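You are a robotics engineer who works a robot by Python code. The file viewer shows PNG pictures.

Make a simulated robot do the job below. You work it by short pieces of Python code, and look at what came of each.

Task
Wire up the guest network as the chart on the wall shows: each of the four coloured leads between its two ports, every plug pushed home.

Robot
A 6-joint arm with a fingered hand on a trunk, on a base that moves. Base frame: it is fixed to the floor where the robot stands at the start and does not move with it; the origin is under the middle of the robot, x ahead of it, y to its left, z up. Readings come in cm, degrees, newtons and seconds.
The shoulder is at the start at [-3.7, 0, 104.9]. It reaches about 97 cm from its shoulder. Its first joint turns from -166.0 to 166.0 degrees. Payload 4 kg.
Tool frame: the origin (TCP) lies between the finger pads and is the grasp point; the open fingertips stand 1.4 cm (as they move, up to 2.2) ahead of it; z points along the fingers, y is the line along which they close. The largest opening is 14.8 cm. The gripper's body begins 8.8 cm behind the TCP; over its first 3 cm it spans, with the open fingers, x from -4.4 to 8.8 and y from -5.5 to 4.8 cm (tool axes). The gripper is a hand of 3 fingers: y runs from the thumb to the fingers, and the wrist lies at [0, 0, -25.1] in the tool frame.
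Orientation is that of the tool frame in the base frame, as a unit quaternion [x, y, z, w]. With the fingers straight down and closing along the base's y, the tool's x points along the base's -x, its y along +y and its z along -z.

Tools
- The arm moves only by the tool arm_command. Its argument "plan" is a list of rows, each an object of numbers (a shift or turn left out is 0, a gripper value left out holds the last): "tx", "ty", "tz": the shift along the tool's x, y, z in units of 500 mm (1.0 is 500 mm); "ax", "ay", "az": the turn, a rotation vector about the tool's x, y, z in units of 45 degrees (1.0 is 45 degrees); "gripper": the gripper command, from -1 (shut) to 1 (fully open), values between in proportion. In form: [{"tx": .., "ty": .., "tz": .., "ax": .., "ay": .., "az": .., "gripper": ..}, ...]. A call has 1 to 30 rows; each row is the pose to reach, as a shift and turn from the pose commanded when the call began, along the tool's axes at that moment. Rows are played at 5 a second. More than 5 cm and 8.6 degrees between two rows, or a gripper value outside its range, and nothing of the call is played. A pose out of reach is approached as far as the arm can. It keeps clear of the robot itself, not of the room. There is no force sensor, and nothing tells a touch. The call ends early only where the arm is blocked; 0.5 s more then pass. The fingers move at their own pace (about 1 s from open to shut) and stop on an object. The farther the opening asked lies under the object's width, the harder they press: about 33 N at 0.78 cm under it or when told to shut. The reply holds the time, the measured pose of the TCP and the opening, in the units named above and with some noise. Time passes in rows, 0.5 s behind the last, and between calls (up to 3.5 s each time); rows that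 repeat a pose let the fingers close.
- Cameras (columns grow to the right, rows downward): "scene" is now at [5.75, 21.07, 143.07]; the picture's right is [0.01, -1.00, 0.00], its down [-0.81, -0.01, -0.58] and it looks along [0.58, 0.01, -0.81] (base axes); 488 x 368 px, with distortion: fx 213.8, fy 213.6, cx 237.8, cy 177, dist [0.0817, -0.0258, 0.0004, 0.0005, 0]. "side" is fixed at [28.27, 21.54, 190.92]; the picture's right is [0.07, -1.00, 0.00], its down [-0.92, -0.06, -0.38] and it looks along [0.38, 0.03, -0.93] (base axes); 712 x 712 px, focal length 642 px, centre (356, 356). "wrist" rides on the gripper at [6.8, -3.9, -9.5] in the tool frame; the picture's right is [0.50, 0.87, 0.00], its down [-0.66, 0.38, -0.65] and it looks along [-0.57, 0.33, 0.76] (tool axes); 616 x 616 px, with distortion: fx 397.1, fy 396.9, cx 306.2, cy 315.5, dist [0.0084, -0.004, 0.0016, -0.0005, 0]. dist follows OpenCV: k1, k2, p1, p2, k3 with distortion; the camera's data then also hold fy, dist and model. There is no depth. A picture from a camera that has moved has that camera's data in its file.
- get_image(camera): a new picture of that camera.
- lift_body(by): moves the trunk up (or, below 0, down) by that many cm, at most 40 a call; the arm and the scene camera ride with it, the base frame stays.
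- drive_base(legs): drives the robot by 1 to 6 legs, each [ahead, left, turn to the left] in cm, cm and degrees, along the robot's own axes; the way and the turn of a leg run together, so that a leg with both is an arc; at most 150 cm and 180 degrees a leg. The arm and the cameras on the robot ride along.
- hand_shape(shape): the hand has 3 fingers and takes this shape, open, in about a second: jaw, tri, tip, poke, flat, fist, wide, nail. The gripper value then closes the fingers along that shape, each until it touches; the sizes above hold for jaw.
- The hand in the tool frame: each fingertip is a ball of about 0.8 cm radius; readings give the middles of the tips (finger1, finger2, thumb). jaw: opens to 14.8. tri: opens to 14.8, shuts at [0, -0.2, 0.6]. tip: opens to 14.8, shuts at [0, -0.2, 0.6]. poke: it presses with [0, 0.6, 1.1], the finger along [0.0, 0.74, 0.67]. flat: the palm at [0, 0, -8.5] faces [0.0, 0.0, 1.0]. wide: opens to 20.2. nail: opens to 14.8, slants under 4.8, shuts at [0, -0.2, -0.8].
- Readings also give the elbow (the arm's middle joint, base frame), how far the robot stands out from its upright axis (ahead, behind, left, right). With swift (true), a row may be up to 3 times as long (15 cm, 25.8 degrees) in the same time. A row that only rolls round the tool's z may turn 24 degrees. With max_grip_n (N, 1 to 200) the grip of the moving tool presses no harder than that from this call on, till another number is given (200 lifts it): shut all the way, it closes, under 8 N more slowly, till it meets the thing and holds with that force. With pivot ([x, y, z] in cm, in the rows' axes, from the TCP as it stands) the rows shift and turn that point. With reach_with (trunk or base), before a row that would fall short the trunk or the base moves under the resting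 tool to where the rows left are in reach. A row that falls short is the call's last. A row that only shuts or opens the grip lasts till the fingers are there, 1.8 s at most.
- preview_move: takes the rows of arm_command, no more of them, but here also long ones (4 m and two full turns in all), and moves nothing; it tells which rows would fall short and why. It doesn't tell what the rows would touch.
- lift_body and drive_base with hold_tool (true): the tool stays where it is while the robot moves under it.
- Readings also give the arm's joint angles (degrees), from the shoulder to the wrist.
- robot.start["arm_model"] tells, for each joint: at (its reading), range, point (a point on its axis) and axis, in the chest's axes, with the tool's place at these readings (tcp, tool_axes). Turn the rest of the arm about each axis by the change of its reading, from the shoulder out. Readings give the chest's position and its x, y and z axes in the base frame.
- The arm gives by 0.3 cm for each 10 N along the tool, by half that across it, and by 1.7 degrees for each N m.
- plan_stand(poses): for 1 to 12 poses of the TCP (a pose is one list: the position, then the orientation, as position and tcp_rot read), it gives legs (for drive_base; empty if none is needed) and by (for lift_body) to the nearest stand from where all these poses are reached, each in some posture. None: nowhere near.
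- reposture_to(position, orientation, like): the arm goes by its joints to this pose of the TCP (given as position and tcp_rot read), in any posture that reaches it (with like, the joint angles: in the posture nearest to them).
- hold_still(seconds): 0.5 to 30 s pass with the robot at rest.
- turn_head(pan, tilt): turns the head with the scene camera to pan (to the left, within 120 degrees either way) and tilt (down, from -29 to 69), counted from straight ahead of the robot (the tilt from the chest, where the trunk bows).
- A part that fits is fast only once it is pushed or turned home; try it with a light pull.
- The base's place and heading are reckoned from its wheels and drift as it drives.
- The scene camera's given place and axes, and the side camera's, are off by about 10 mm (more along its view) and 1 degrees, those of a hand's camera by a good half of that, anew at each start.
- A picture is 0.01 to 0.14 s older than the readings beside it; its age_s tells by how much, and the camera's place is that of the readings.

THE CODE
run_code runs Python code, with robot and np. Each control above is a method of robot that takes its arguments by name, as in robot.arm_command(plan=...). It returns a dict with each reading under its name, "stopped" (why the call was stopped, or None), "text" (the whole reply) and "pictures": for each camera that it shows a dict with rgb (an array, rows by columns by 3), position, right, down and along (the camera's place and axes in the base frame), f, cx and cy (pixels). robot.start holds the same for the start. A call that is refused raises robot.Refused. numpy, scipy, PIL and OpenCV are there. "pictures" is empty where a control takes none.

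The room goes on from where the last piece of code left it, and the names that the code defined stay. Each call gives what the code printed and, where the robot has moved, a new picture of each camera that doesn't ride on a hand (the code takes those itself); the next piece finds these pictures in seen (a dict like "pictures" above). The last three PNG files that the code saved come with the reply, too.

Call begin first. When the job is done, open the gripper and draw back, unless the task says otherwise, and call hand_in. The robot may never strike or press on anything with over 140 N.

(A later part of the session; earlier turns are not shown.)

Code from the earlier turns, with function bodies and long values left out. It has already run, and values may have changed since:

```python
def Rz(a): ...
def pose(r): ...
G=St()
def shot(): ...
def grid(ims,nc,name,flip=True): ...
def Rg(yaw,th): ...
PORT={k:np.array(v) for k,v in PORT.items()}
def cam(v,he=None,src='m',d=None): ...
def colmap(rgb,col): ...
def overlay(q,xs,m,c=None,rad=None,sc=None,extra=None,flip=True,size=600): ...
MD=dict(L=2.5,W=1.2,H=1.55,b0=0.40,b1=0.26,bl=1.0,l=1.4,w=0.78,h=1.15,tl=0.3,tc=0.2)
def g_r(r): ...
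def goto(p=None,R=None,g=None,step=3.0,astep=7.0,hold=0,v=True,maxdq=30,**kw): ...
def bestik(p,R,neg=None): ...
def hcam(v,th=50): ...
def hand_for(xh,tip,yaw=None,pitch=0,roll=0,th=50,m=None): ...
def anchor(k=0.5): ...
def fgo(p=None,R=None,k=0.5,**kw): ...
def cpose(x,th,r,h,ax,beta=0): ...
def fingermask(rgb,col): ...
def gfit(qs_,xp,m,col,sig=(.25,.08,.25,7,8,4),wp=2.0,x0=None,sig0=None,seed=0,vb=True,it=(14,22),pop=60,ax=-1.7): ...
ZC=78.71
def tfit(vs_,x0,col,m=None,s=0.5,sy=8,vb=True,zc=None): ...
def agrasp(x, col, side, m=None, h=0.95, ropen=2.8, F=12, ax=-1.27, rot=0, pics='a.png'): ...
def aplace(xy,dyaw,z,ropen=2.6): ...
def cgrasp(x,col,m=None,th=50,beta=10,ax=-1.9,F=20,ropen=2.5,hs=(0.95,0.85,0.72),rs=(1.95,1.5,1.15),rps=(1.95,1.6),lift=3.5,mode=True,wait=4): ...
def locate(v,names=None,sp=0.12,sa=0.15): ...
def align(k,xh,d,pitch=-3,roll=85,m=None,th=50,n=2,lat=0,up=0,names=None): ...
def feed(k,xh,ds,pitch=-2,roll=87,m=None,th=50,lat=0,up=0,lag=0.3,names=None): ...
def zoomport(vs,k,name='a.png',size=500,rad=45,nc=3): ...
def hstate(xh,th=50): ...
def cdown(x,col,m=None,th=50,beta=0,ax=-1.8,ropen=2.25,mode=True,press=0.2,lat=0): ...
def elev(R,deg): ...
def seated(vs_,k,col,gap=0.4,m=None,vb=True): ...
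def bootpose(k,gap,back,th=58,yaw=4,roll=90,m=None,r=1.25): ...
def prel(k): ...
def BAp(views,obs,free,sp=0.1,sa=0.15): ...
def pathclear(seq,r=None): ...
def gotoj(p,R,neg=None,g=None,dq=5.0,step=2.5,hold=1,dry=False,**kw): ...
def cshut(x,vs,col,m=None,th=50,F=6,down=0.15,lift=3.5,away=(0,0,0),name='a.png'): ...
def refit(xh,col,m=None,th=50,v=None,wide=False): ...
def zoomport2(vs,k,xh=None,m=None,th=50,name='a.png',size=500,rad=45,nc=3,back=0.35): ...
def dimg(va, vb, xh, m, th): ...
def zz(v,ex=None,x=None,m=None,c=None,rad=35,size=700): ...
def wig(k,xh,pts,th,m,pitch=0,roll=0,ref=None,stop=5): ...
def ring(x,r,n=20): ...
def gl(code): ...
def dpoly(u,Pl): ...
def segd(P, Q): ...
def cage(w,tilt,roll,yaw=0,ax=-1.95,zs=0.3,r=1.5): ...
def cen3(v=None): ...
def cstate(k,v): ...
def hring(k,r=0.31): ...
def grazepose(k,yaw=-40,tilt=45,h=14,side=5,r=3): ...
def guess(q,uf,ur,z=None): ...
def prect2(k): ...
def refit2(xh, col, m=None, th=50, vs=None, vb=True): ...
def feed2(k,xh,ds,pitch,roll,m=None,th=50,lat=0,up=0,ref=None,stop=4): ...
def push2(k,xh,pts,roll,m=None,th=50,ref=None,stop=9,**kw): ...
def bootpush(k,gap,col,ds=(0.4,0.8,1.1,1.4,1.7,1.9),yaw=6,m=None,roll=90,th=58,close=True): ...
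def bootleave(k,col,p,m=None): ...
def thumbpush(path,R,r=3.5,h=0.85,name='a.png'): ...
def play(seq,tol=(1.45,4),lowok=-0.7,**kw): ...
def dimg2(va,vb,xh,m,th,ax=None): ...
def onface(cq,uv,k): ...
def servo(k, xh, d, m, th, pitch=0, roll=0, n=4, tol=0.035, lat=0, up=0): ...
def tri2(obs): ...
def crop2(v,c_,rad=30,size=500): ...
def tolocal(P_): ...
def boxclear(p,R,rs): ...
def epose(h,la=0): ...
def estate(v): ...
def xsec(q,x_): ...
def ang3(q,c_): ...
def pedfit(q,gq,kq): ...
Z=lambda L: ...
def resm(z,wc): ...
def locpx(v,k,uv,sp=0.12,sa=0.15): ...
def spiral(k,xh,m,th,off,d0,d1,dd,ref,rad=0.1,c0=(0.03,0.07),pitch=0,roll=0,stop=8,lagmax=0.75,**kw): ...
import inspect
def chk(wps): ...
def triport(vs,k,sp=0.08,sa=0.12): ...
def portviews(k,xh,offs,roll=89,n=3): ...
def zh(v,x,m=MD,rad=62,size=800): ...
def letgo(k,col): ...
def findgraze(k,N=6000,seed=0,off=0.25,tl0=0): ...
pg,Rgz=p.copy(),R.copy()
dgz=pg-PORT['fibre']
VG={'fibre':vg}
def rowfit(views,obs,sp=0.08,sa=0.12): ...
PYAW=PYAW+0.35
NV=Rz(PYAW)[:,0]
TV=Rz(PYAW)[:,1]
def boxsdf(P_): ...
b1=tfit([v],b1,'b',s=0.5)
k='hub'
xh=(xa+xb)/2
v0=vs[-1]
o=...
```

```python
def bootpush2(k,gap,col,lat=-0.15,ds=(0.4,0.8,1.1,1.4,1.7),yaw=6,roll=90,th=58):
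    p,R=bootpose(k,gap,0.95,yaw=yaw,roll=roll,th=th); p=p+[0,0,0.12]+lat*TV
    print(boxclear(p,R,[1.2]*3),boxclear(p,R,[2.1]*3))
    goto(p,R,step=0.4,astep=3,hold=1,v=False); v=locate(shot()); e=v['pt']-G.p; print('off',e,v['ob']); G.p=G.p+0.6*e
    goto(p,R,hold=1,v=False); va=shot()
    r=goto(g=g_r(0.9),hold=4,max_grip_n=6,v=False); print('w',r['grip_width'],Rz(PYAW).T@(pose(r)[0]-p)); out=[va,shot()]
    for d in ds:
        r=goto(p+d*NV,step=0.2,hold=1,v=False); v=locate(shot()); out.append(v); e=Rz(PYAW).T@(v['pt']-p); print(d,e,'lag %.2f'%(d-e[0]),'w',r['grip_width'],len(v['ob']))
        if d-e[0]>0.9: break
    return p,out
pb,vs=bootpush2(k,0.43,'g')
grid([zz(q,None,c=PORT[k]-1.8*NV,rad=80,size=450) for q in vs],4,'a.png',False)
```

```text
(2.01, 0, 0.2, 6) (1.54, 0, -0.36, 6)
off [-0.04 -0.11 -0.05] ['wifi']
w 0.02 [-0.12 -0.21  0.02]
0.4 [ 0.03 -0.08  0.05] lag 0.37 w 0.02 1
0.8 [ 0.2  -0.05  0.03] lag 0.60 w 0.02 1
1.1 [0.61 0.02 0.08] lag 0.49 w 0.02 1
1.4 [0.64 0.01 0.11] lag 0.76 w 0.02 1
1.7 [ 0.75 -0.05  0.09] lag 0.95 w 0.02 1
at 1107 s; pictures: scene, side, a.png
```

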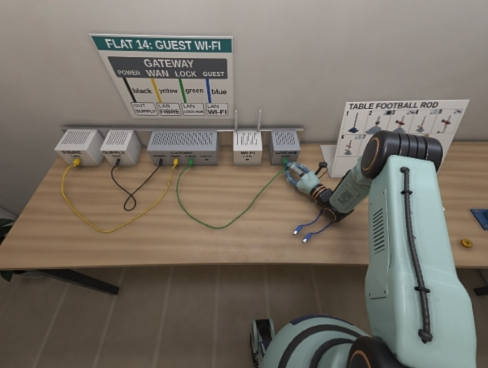

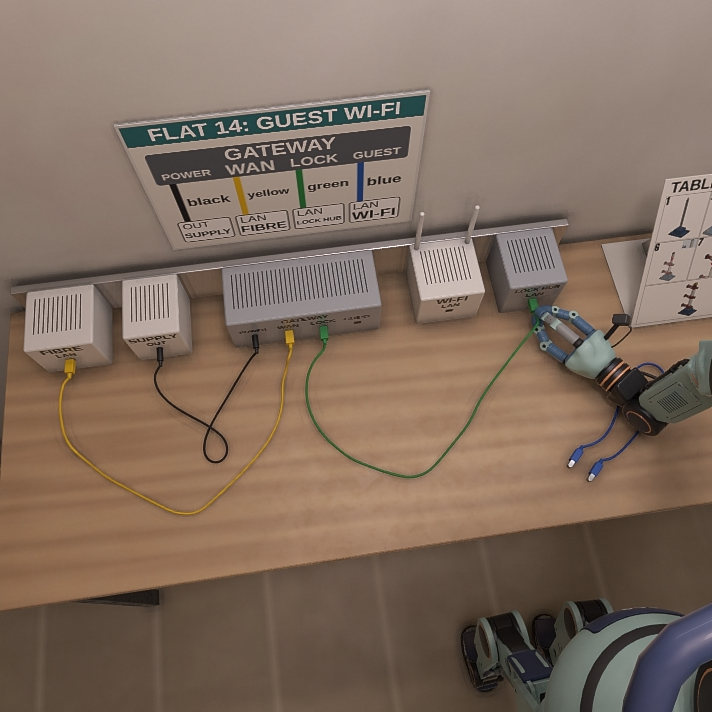

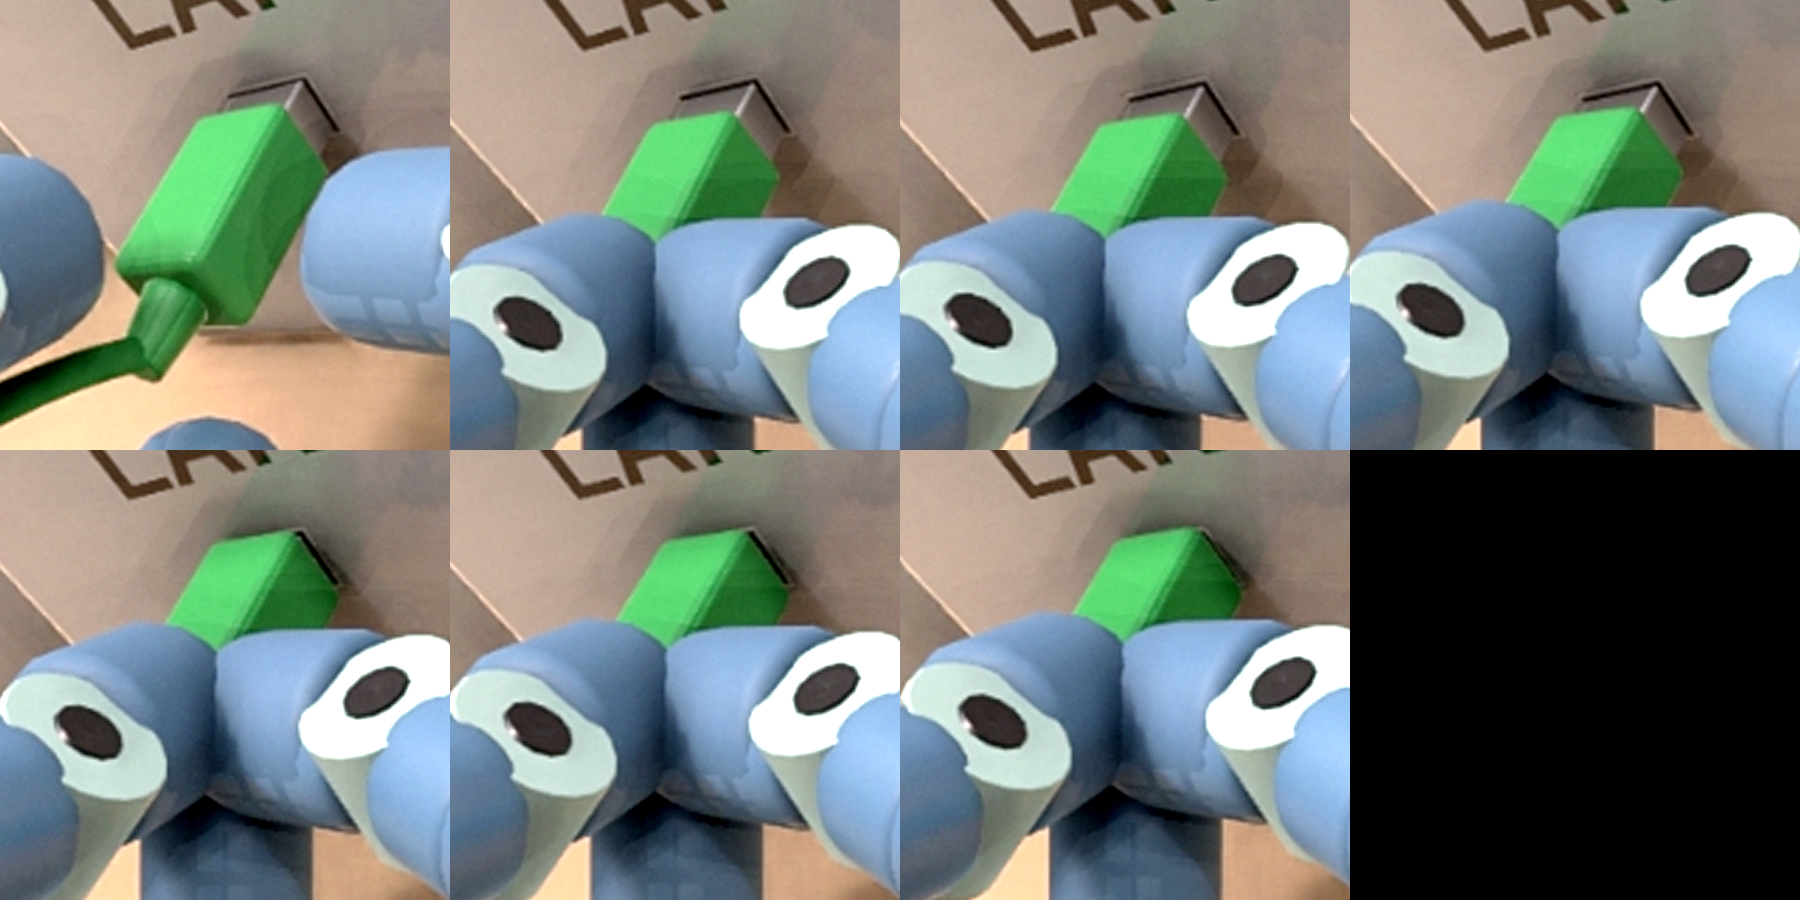

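```python
gap=bootleave(k,'g',pb)
```

```text
unload [-0.19 -0.3  -0.05]
hub gap 0.01 off [-0.06  0.15] ang [-2.56  1.48 90.56]
hub gap 0.00 off [-0.    0.11] ang [-1.7   0.2  91.49]
hub gap -0.01 off [-0.01  0.11] ang [-2.26  1.02 91.94]
at 1113 s; pictures: scene, side, a.png
```

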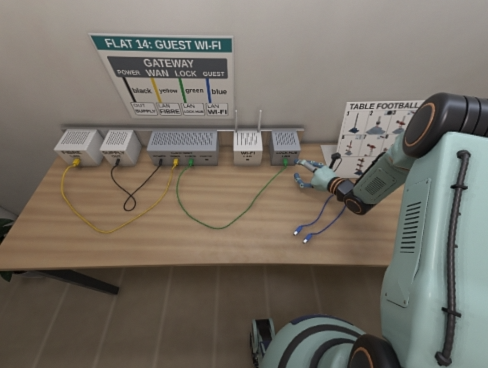

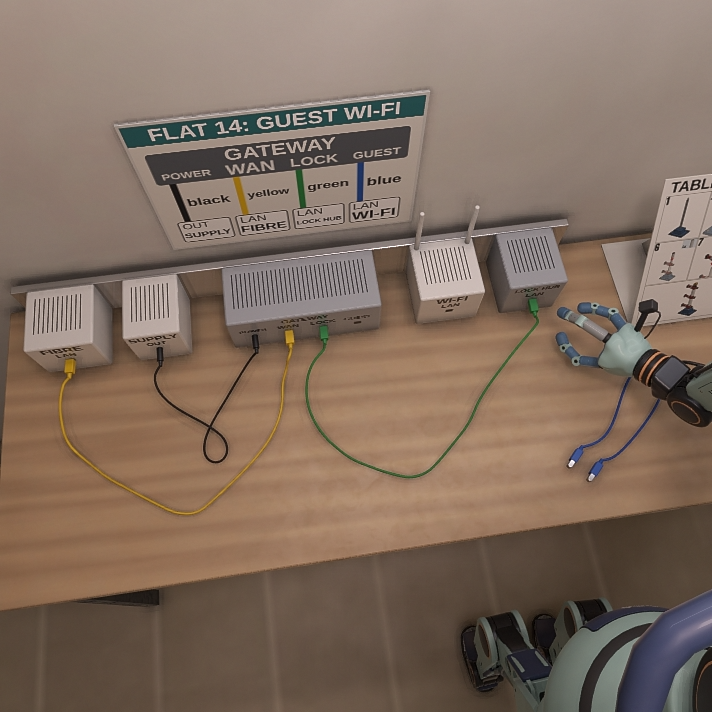

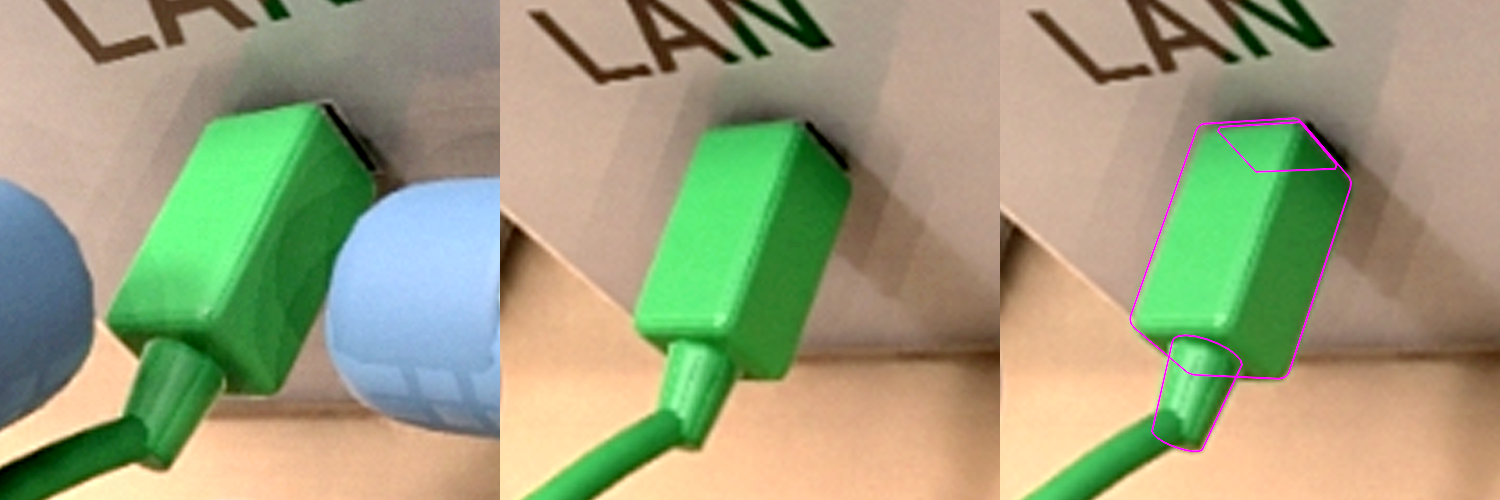

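```python
fgo(G.p+[-5,6,6],step=1.5,v=False)
fgo((70,-18,94),Rg(10,45),step=2.5,astep=6)
gotoj((70,-22,94),Rgz,neg=False,dry=True)
```

```text
at [ 69.92 -18.06  94.09] err [-0.08 -0.06  0.09] ang 0.17 w 5.47 q [-7.9, 28.4, 0.0, 130.7, -2.6, -29.6, 60.0]
q0 [ -7.99  28.5    0.   130.7   -2.39 -29.74  59.83] q1 [ -5.    30.27   0.   105.72  -2.49  27.58 126.08] low 13.0 front -99.0 tilt [43. 40. 38. 36. 33. 31. 28. 26. 24. 21. 19. 16. 13. 11.] dir [10.  9.  9.  9.  8.  8.  7.  7.  6.  6.  5.  4.  3.  1.]
at 1118 s; pictures: scene, side
```

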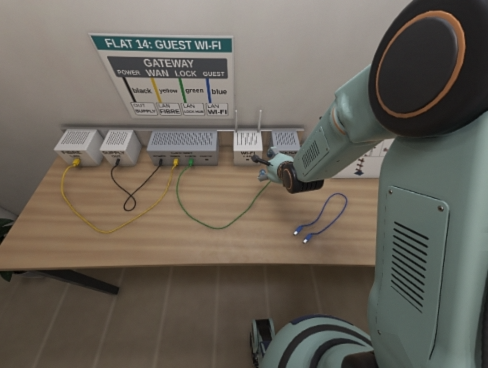

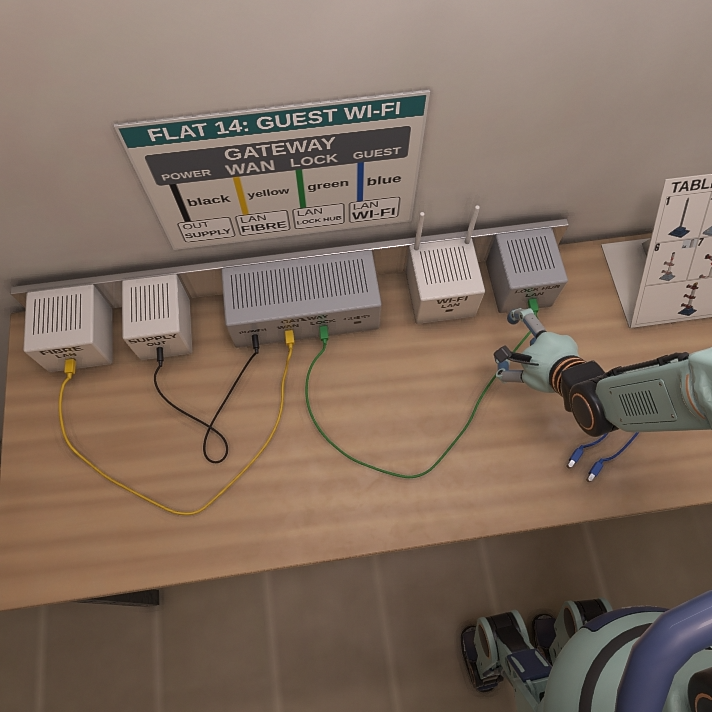

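```python
gotoj((70,-22,94),Rgz,neg=False); anchor(0.7)
def graze(kk,dn=0.2):
    pp=PORT[kk]+dgz+dn*NV; print(boxclear(pp,Rgz,[3.5]*3))
    fgo(pp+[-1,0,4],Rgz,g=g_r(3.5),step=2.5,v=False); fgo(pp,step=1.2,hold=2,v=False); v=shot(); print(kk,Rz(PYAW).T@(cam(v)['position']-PORT[kk]))
    fgo(pp+[-1,0,4],step=2,v=False); return v
VG['hub']=graze('hub')
grid([zz(VG['hub'],None,c=PORT['hub']-0.7*NV,size=480,rad=40)],1,'b.png',False)
fgo((62,-26,92),Rg(0,0),step=2.5,v=False); fgo((52.5,-27.5,86),Rg(43,0),g=g_r(4),step=2.5,hold=2); v=shot()
b1=tfit([v],b1,'b',s=0.3); 
grid([v['rgb'],overlay(cam(v),b1,MD,size=616,flip=False)],2,'a.png',False)
for yw in(133,110,90):
    for xy in((53,-19),(56,-20),(48.8,-29.6)):
        pp,RR=cpose(np.r_[xy,ZC,yw,0,0],50,1.5,0.8,-1.8,3)
        try: print(yw,xy,np.round(bestik(pp,RR,neg=True)))
        except Exception as e: print(yw,xy,e)
```

```text
at [ 69.89 -22.07  93.96] err [-0.11 -0.07 -0.04] ang 0.08 w 5.47 q [-5.1, 30.2, 0.0, 105.9, -2.8, 27.4, 126.4]
(2.67, 1, 7.11, 4)
hub [-0.4  -3.17 15.04]
at [ 52.27 -27.48  86.05] err [-0.23  0.02  0.05] ang 0.22 w 6.46 q [2.0, 29.2, 0.0, 131.4, 1.3, 13.7, 13.5]
gfit [ 51.67 -26.94  78.71 133.24   0.     0.  ] tip [ 50.75 -25.96  78.71] score 392.7
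133 (53, -19) [   9.   60.    0.   94. -147.  -67.   73.]
133 (56, -20) [  10.   63.    0.   86. -148.  -71.   76.]
133 (48.8, -29.6) [  22.   60.    0.   96. -156.  -68.   67.]
110 (53, -19) [  16.   57.    0.  107. -129.  -58.   70.]
110 (56, -20) [  16.   59.    0.  100. -131.  -61.   74.]
110 (48.8, -29.6) [  30.   58.    0.  106. -140.  -60.   67.]
90 (53, -19) [  20.   55.    0.  119. -107.  -52.   60.]
90 (56, -20) [  20.   56.    0.  113. -110.  -54.   66.]
90 (48.8, -29.6) [  36.   56.    0.  116. -123.  -54.   61.]
at 1129 s; pictures: scene, side, b.png, a.png
```

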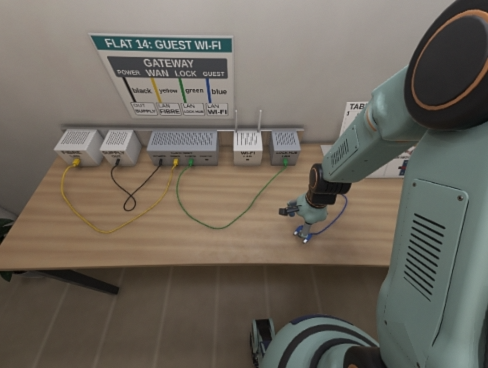

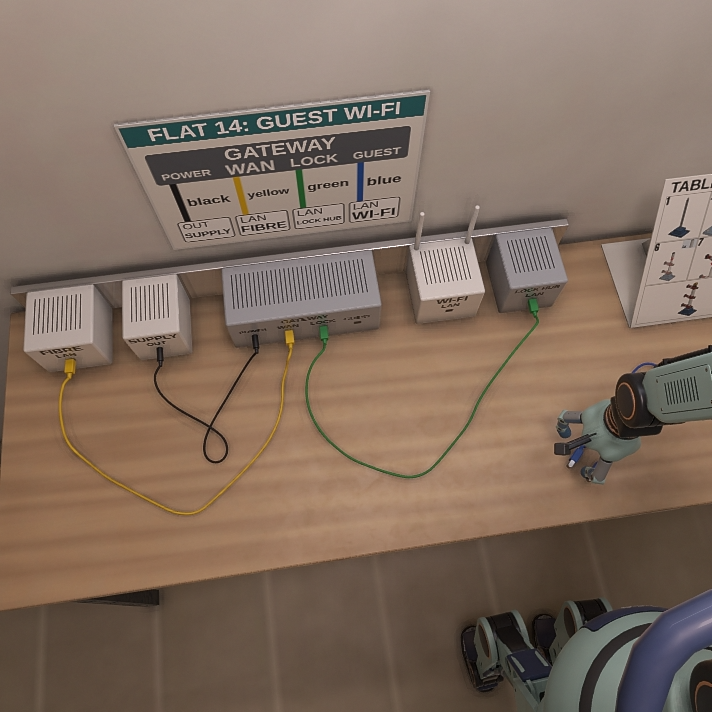

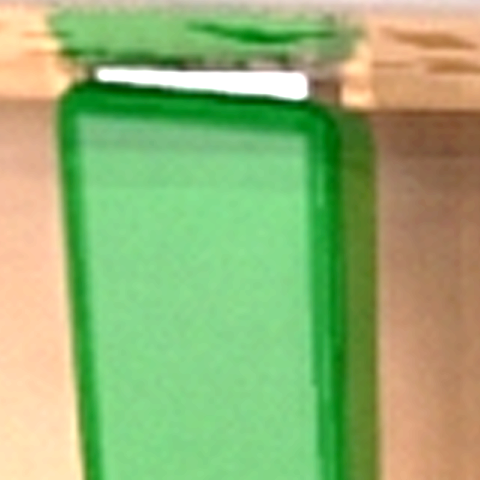

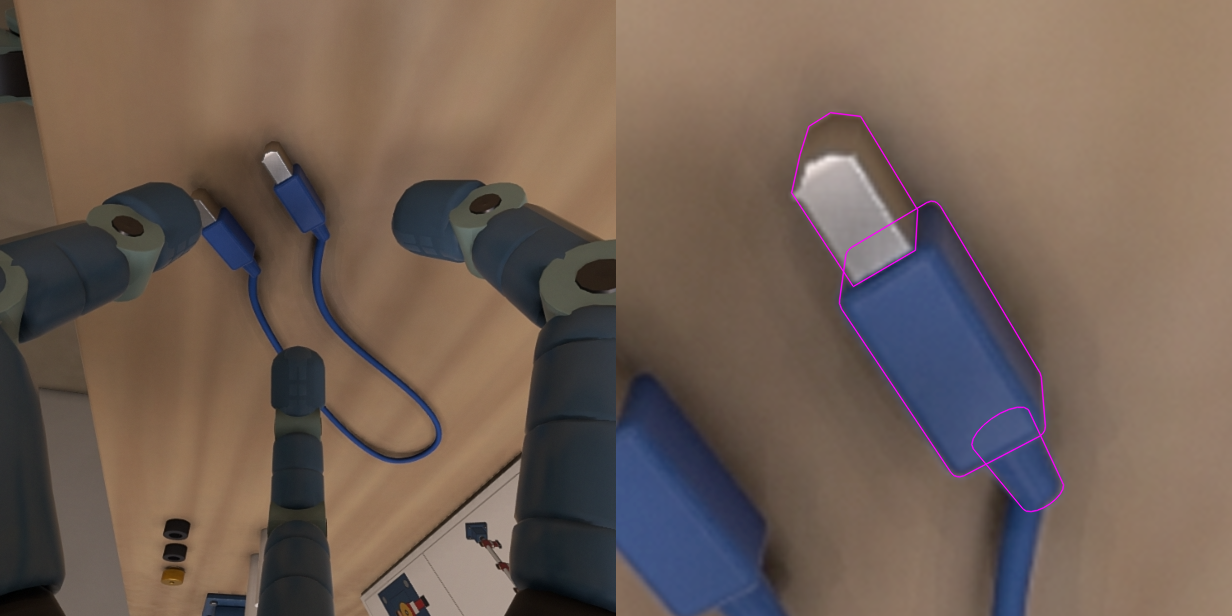

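```python
b1,zg=agrasp(b1,'b',-1,ropen=2.5,F=10); print(b1,zg,G.last['joint angles'])
```

```text
gfit [ 51.66 -27.    78.71 133.58   0.     0.  ] tip [ 50.73 -26.03  78.71] score 421.9
w 1.41 [[1.54, 0.8, 0.58], [-0.97, 0.27, 0.28], [0.06, -1.14, 0.42]]
[ 51.66 -27.    78.71 133.58   0.     0.  ] 79.68 [2.8, 35.8, 0.0, 130.2, 2.6, 8.4, 10.9]
at 1135 s; pictures: scene, side, a.png
```

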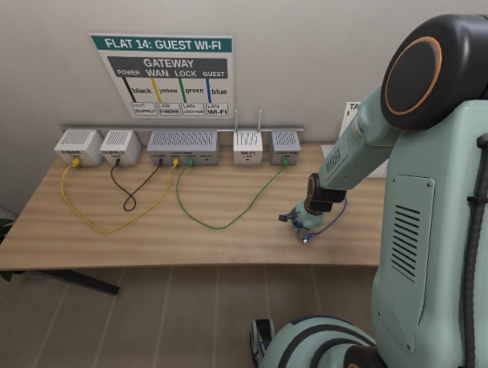

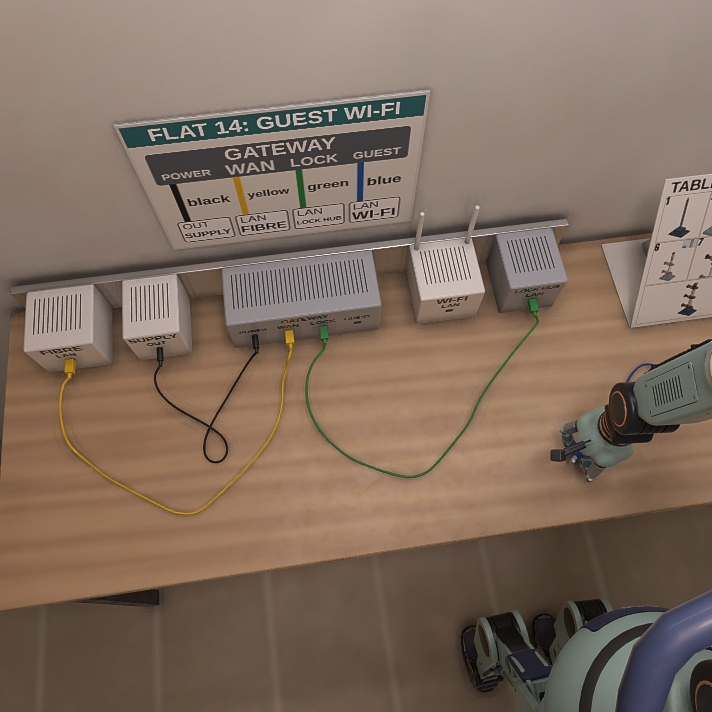

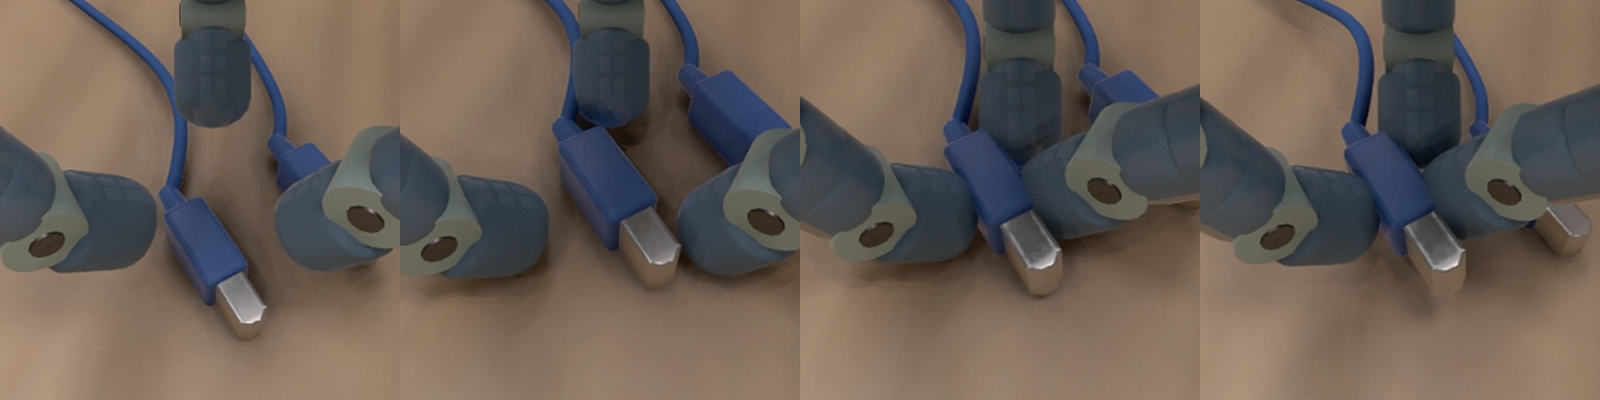

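```python
v=aplace((56,-20),-33,zg,ropen=2.6)
b1=np.r_[55.9,-18.8,ZC,100,0,0]; b1=tfit([v],b1,'b',s=0.8)
grid([v['rgb'],overlay(cam(v),b1,MD,size=616,flip=False)],2,'a.png',False)
```

```text
gfit [ 56.28 -18.51  78.71 100.97   0.     0.  ] tip [ 56.02 -17.19  78.71] score 400.0
at 1141 s; pictures: scene, side, a.png
```

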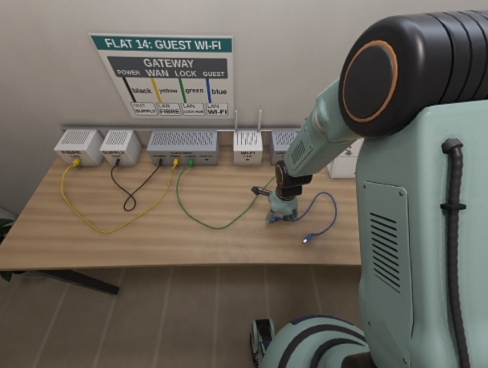

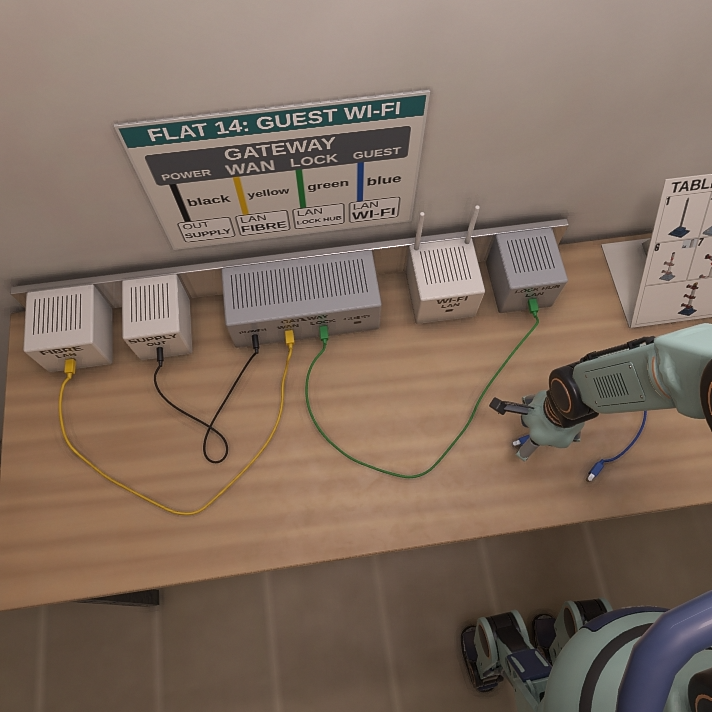

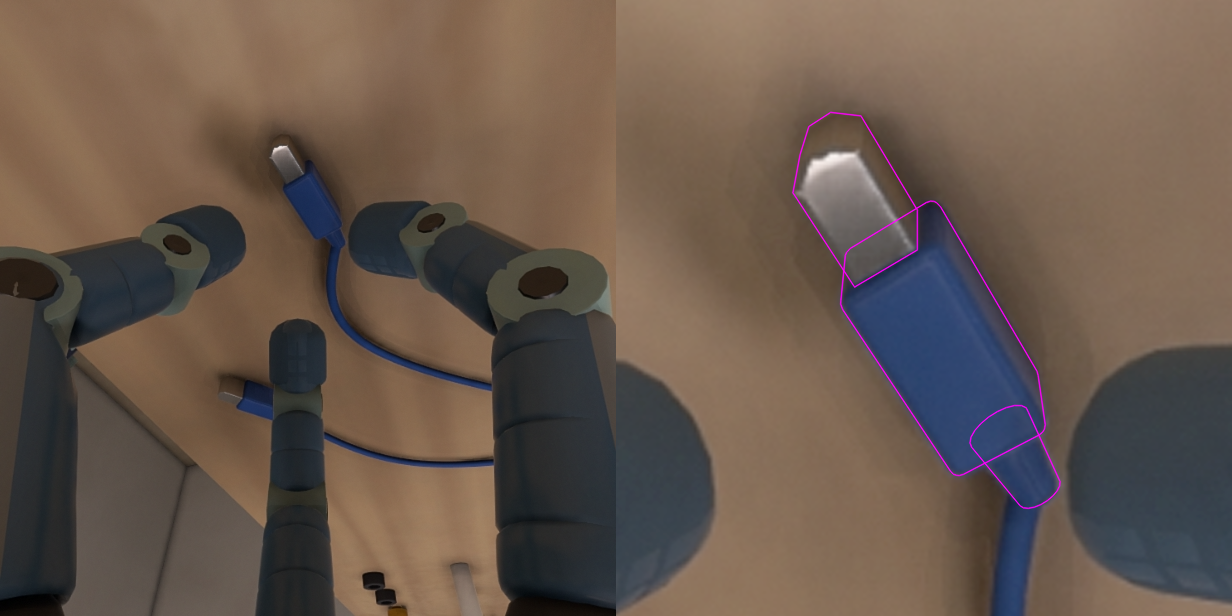

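```python
fgo(G.p+[4,0,7],step=2,v=False)
p,R=cpose(b1,50,2.25,0.95,-1.9,3)
gotoj(p+[0,0,8]-2*Rz(b1[3])[:,0],R,neg=True,dry=True)
gotoj(p+[0,0,8]-2*Rz(b1[3])[:,0],R,neg=True,g=g_r(2.25)); anchor(0.7)
fgo(p+[0,0,1.6]-0.5*Rz(b1[3])[:,0],R,step=1.5,hold=2); v=shot()
f_=v['rgb'].astype(float)+1
m1=(f_[...,1]/f_[...,2]); 
grid([v['rgb'],np.dstack([np.clip((m1-0.3)*400,0,255).astype(np.uint8)]*3),np.dstack([fingermask(v['rgb'],'b').astype(np.uint8)*255]*3)],3,'a.png',False)
```

```text
q0 [ -8.14  28.56   0.   116.4   -1.16  29.47  58.63] q1 [  18.26   45.51    0.    110.38 -126.55  -61.39   78.17] low 7.9 front -18.6 tilt [ 3.  5.  8. 10. 12. 14. 15. 17. 18. 20. 21. 23. 24. 26. 28. 30. 32. 34. 36. 39. 41. 43. 45. 47. 49. 50.] dir [-29. -26. -21. -16. -11.  -5.   1.   7.  12.  18.  24.  30.  35.  40.  46.  50.  55.  60.  64.  69.  73.  78.  82.  87.  92.  98.]
at [ 57.07 -22.07  88.34] err [ 0.08 -0.02  0.02] ang 0.27 w 2.85 q [18.2, 45.3, 0.0, 110.5, -126.6, -61.2, 78.1]
at [ 56.61 -20.48  81.95] err [-0.08  0.1   0.03] ang 0.17 w 2.85 q [16.4, 54.1, 0.0, 108.2, -122.0, -57.1, 72.5]
at 1149 s; pictures: scene, side, a.png
```

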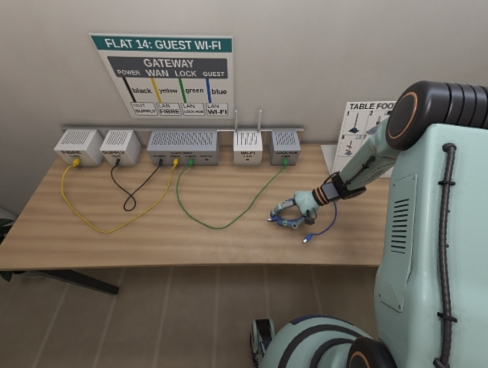

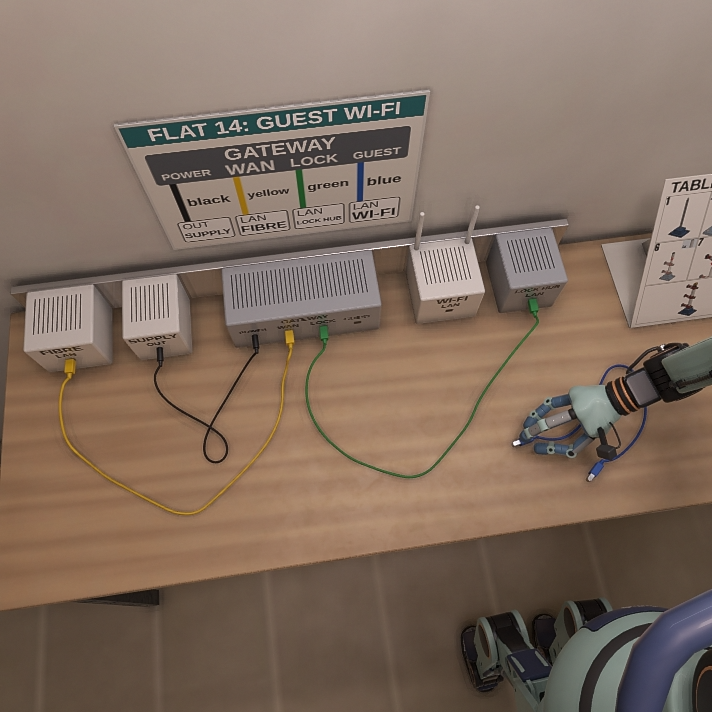

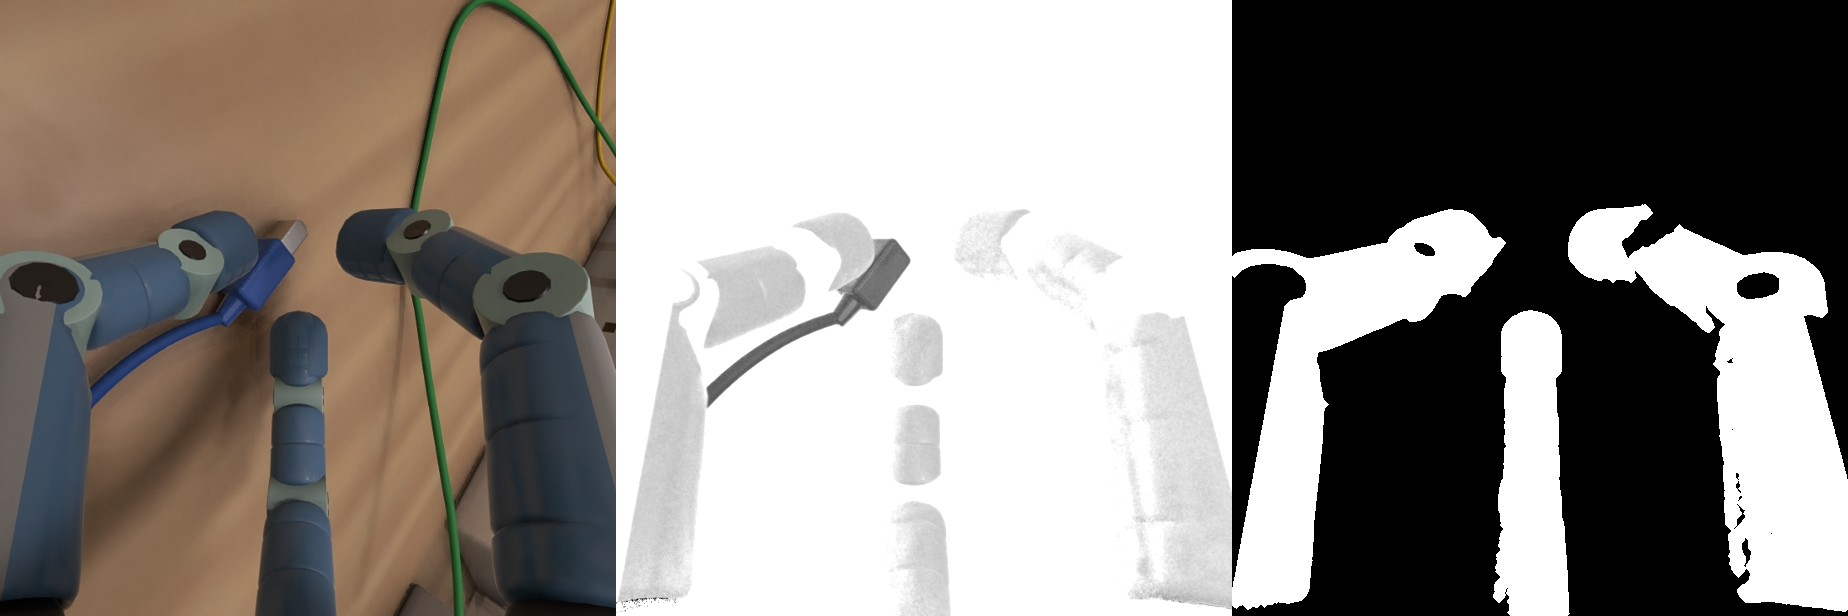

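```python
src=inspect.getsource(fingermask).replace("B_<G_*1.55","B_<G_*1.44"); exec(src,globals())
_colmap0=colmap if '_colmap0' not in globals() else _colmap0
def colmap(rgb,col):
    if col!='b': return _colmap0(rgb,col)
    f=rgb.astype(float)+1; return (f[...,2]/f[...,1]-1.42)/0.3
xx=tfit([v],b1,'b',s=0.3)
x,vs=cdown(xx,'b',beta=3)
x=tfit([vs[-1]],x,'b',s=0.3)
xh=cshut(x,vs[-1:],'b',lift=2.5)
```

```text
gfit [ 56.45 -18.41  78.71 100.83   0.     0.  ] tip [ 56.19 -17.09  78.71] score 383.1
gfit [ 56.42 -18.47  78.71 100.78   0.     0.  ] tip [ 56.17 -17.14  78.71] score 398.1
down [ 0.09 -0.03  0.02] [ 0.07 -0.25  2.56 -2.15 -2.11 -0.   -1.96  1.87  0.13]
gfit [ 56.55 -18.33  78.71 100.4    0.     0.  ] tip [ 56.31 -17.    78.71] score 385.7
shut 1.19 [-0.02  0.04 -0.01] [-1.13 -0.02  1.58 -1.79 -1.26  0.31 -1.81  1.2   0.2 ]
gfit [ 1.82  0.01 -1.12  3.41 -2.38 -0.15] tip [ 3.16  0.09 -1.17] score 239.9
1.23 [-0.93 -0.02  1.52 -1.88 -1.19  0.17 -1.76  1.24  0.11]
at 1156 s; pictures: scene, side, a.png
```

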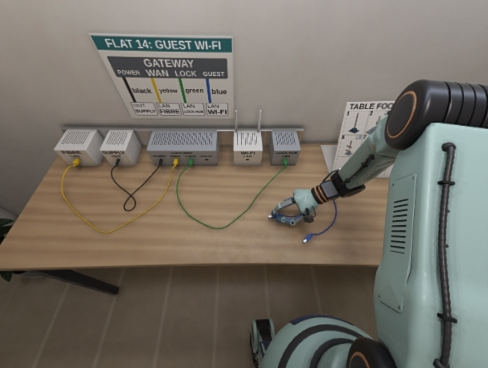

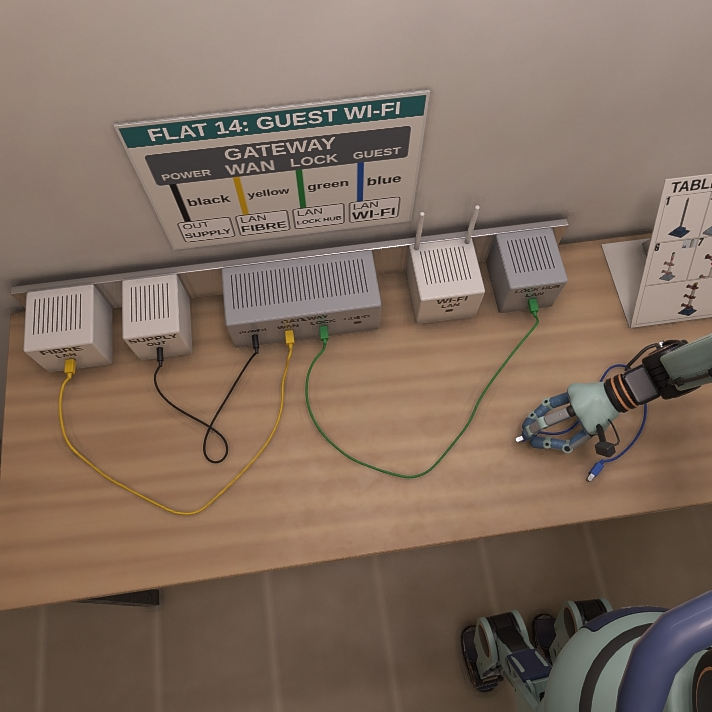

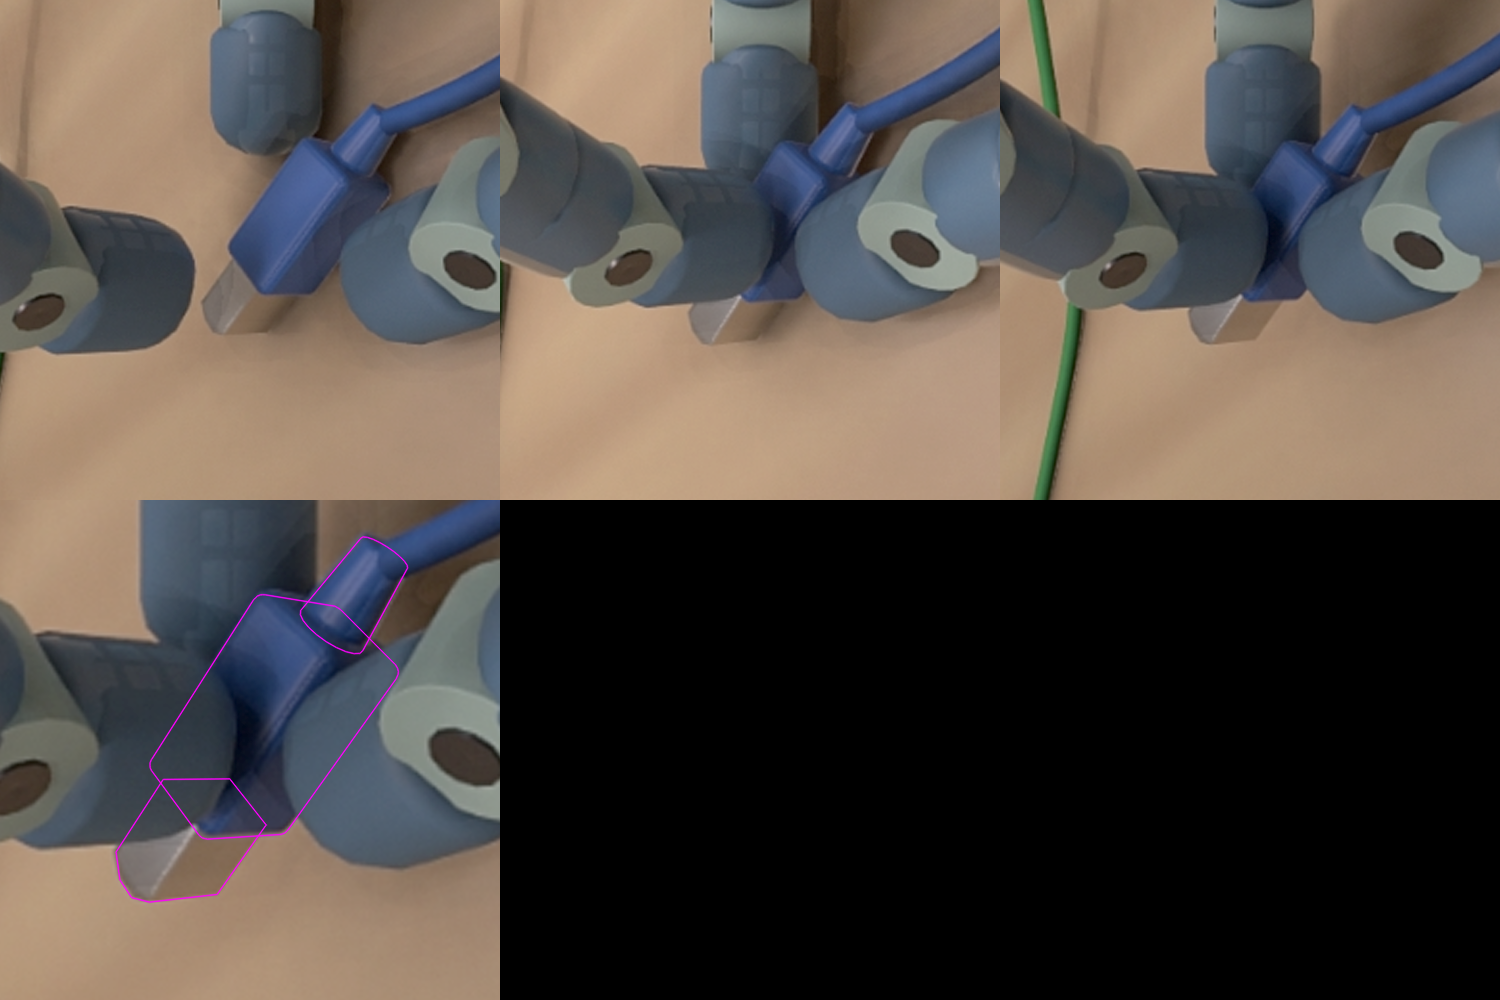

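```python
k='wifi'; v_ref=shot()
wps=[((62,-14,84),Rg(72,50)),hand_for(xh,PORT[k]-11*NV+[0,0,3.5],yaw=28,pitch=-2.5,roll=42),hand_for(xh,PORT[k]-7*NV+[0,0,3.5],pitch=-2.5,roll=89)]
if chk(wps):
    for a,b in wps: fgo(a,b,step=1.0,astep=4,v=False)
    fgo(hold=2)
    xh2,v=refit(xh,'b',wide=True); print(xh,hstate(xh2),dimg(v_ref,v,xh,MD,50))
    grid([v['rgb'],overlay(hcam(v),xh2,MD,size=616,rad=85,flip=False)],2,'a.png',False)
```

```text
True 6.7 [  8.  49.   0. 119. -86. -50.  69.] elbow 119 box 12.7 low 2.6
True 4.0 [  5.  48.   0. 119. -63. -56. 119.] elbow 119 box 10.5 low 4.2
True 3.3 [  0.  66.   0. 116. -38. -91. 149.] elbow 119 box 7.9 low 3.6
at [ 72.12 -11.46  86.49] err [ 0.02  0.06 -0.05] ang 0.11 w 1.25 q [0.3, 65.9, 0.0, 115.8, -37.4, -90.8, 148.7]
gfit [ 1.78  0.09 -1.07  5.12 -3.6  -2.95] tip [ 3.12  0.21 -1.16] score 279.5
[ 1.82  0.01 -1.12  3.41 -2.38 -0.15] [-0.92 -0.14  1.45 -1.76 -1.18  0.02 -1.69  1.3   0.1 ] (array([ 4, 16]), 0.71)
at 1166 s; pictures: scene, side, a.png
```

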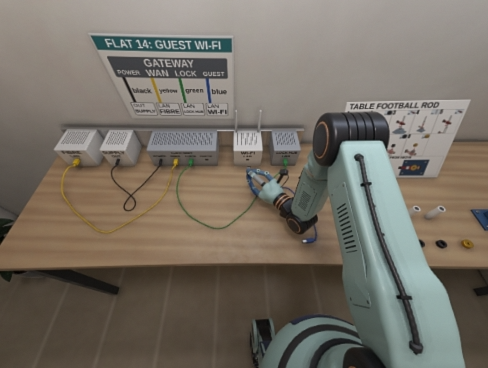

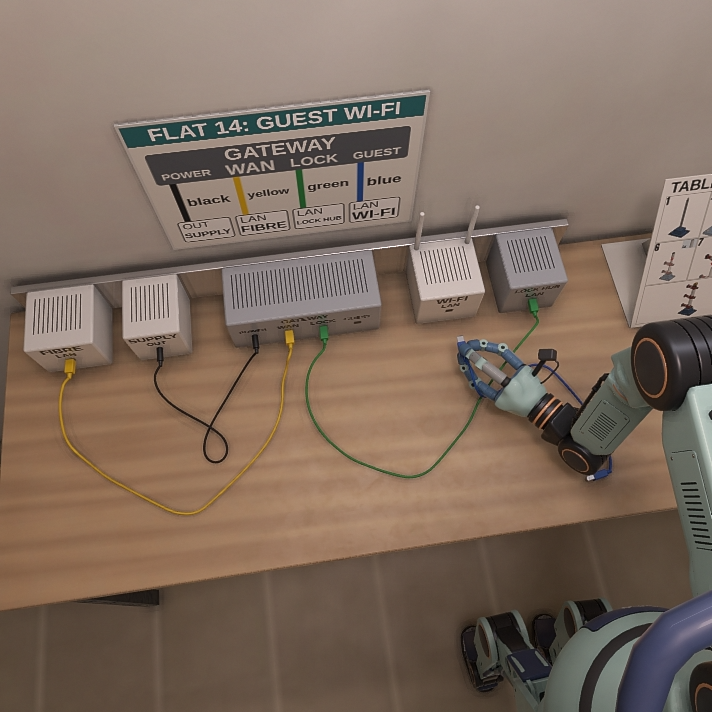

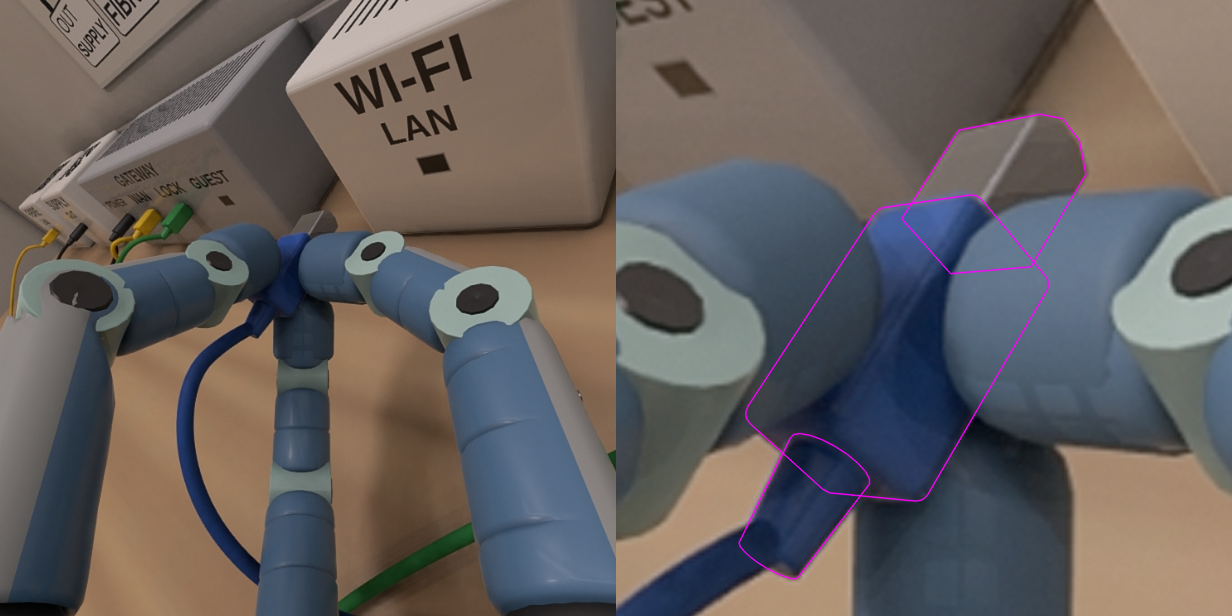

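```python
xh=xh2
vsW=[v]+portviews(k,xh,[(-7,4.5,2.5),(-2.3,4.0,1.4),(-4,-1,2),(-2,0,0.9)],n=1)
Pw=triport(vsW,k)
vv=[vsW[1],vsW[-1],vsW[3]]
xa=refit2(xh,'b',vs=vv); print(hstate(xa))
xb=gfit([hcam(v) for v in vv],xa,MD,'b',sig=(.3,.06,.3,6,9,6),sig0=(.08,.05,.12,2,3,2.5),it=(10,18),pop=50); print(hstate(xb))
grid([zh(vv[0],xa),zh(vv[0],xb)],2,'a.png',False)
for pt,ro in((-2,90),(-3.5,89),(-3.5,92)):
    print(pt,ro,boxclear(*hand_for(xa,PORT[k]+1.4*NV,pitch=pt,roll=ro),[1.3]*3))
```

```text
0 [ 82.27 -10.6   82.82] (np.float64(1.3333333333333333), np.float64(0.9666666666666667)) [ 67.63 -20.11  93.38]
1 [ 82.27 -10.51  82.87] (np.float64(1.3333333333333333), np.float64(0.9666666666666667)) [ 67.77 -15.8   92.32]
2 [ 82.27 -10.52  82.86] (np.float64(1.3333333333333333), np.float64(0.9333333333333333)) [ 72.46 -16.45  91.27]
3 [ 82.27 -10.38  82.69] (np.float64(1.3666666666666667), np.float64(1.0)) [ 70.7  -21.33  91.74]
4 [ 82.27 -10.76  82.83] (np.float64(1.3), np.float64(0.9333333333333333)) [ 72.84 -20.54  90.61]
wifi [ 82.43 -10.44  82.69] delta [ 0.17  0.24 -0.15] sd [0.18 0.13 0.14] cost 3.3758814682980107
gfit [ 1.75  0.1  -1.02  3.83 -4.4  -4.03] tip [ 3.09  0.18 -1.12] score 241.9
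[-0.91 -0.19  1.39 -1.7  -1.22 -0.08 -1.68  1.25  0.05]
gfit [ 1.77  0.08 -1.05  3.94 -4.27 -3.99] tip [ 3.11  0.17 -1.15] score 242.9
[-0.93 -0.17  1.42 -1.73 -1.2  -0.04 -1.7   1.27  0.08]
-2 90 (-0.34, 0, -0.23, 26)
-3.5 89 (-0.34, 0, 0.29, 6)
-3.5 92 (-0.34, 0, -0.12, 26)
at 1171 s; pictures: scene, side, a.png
```

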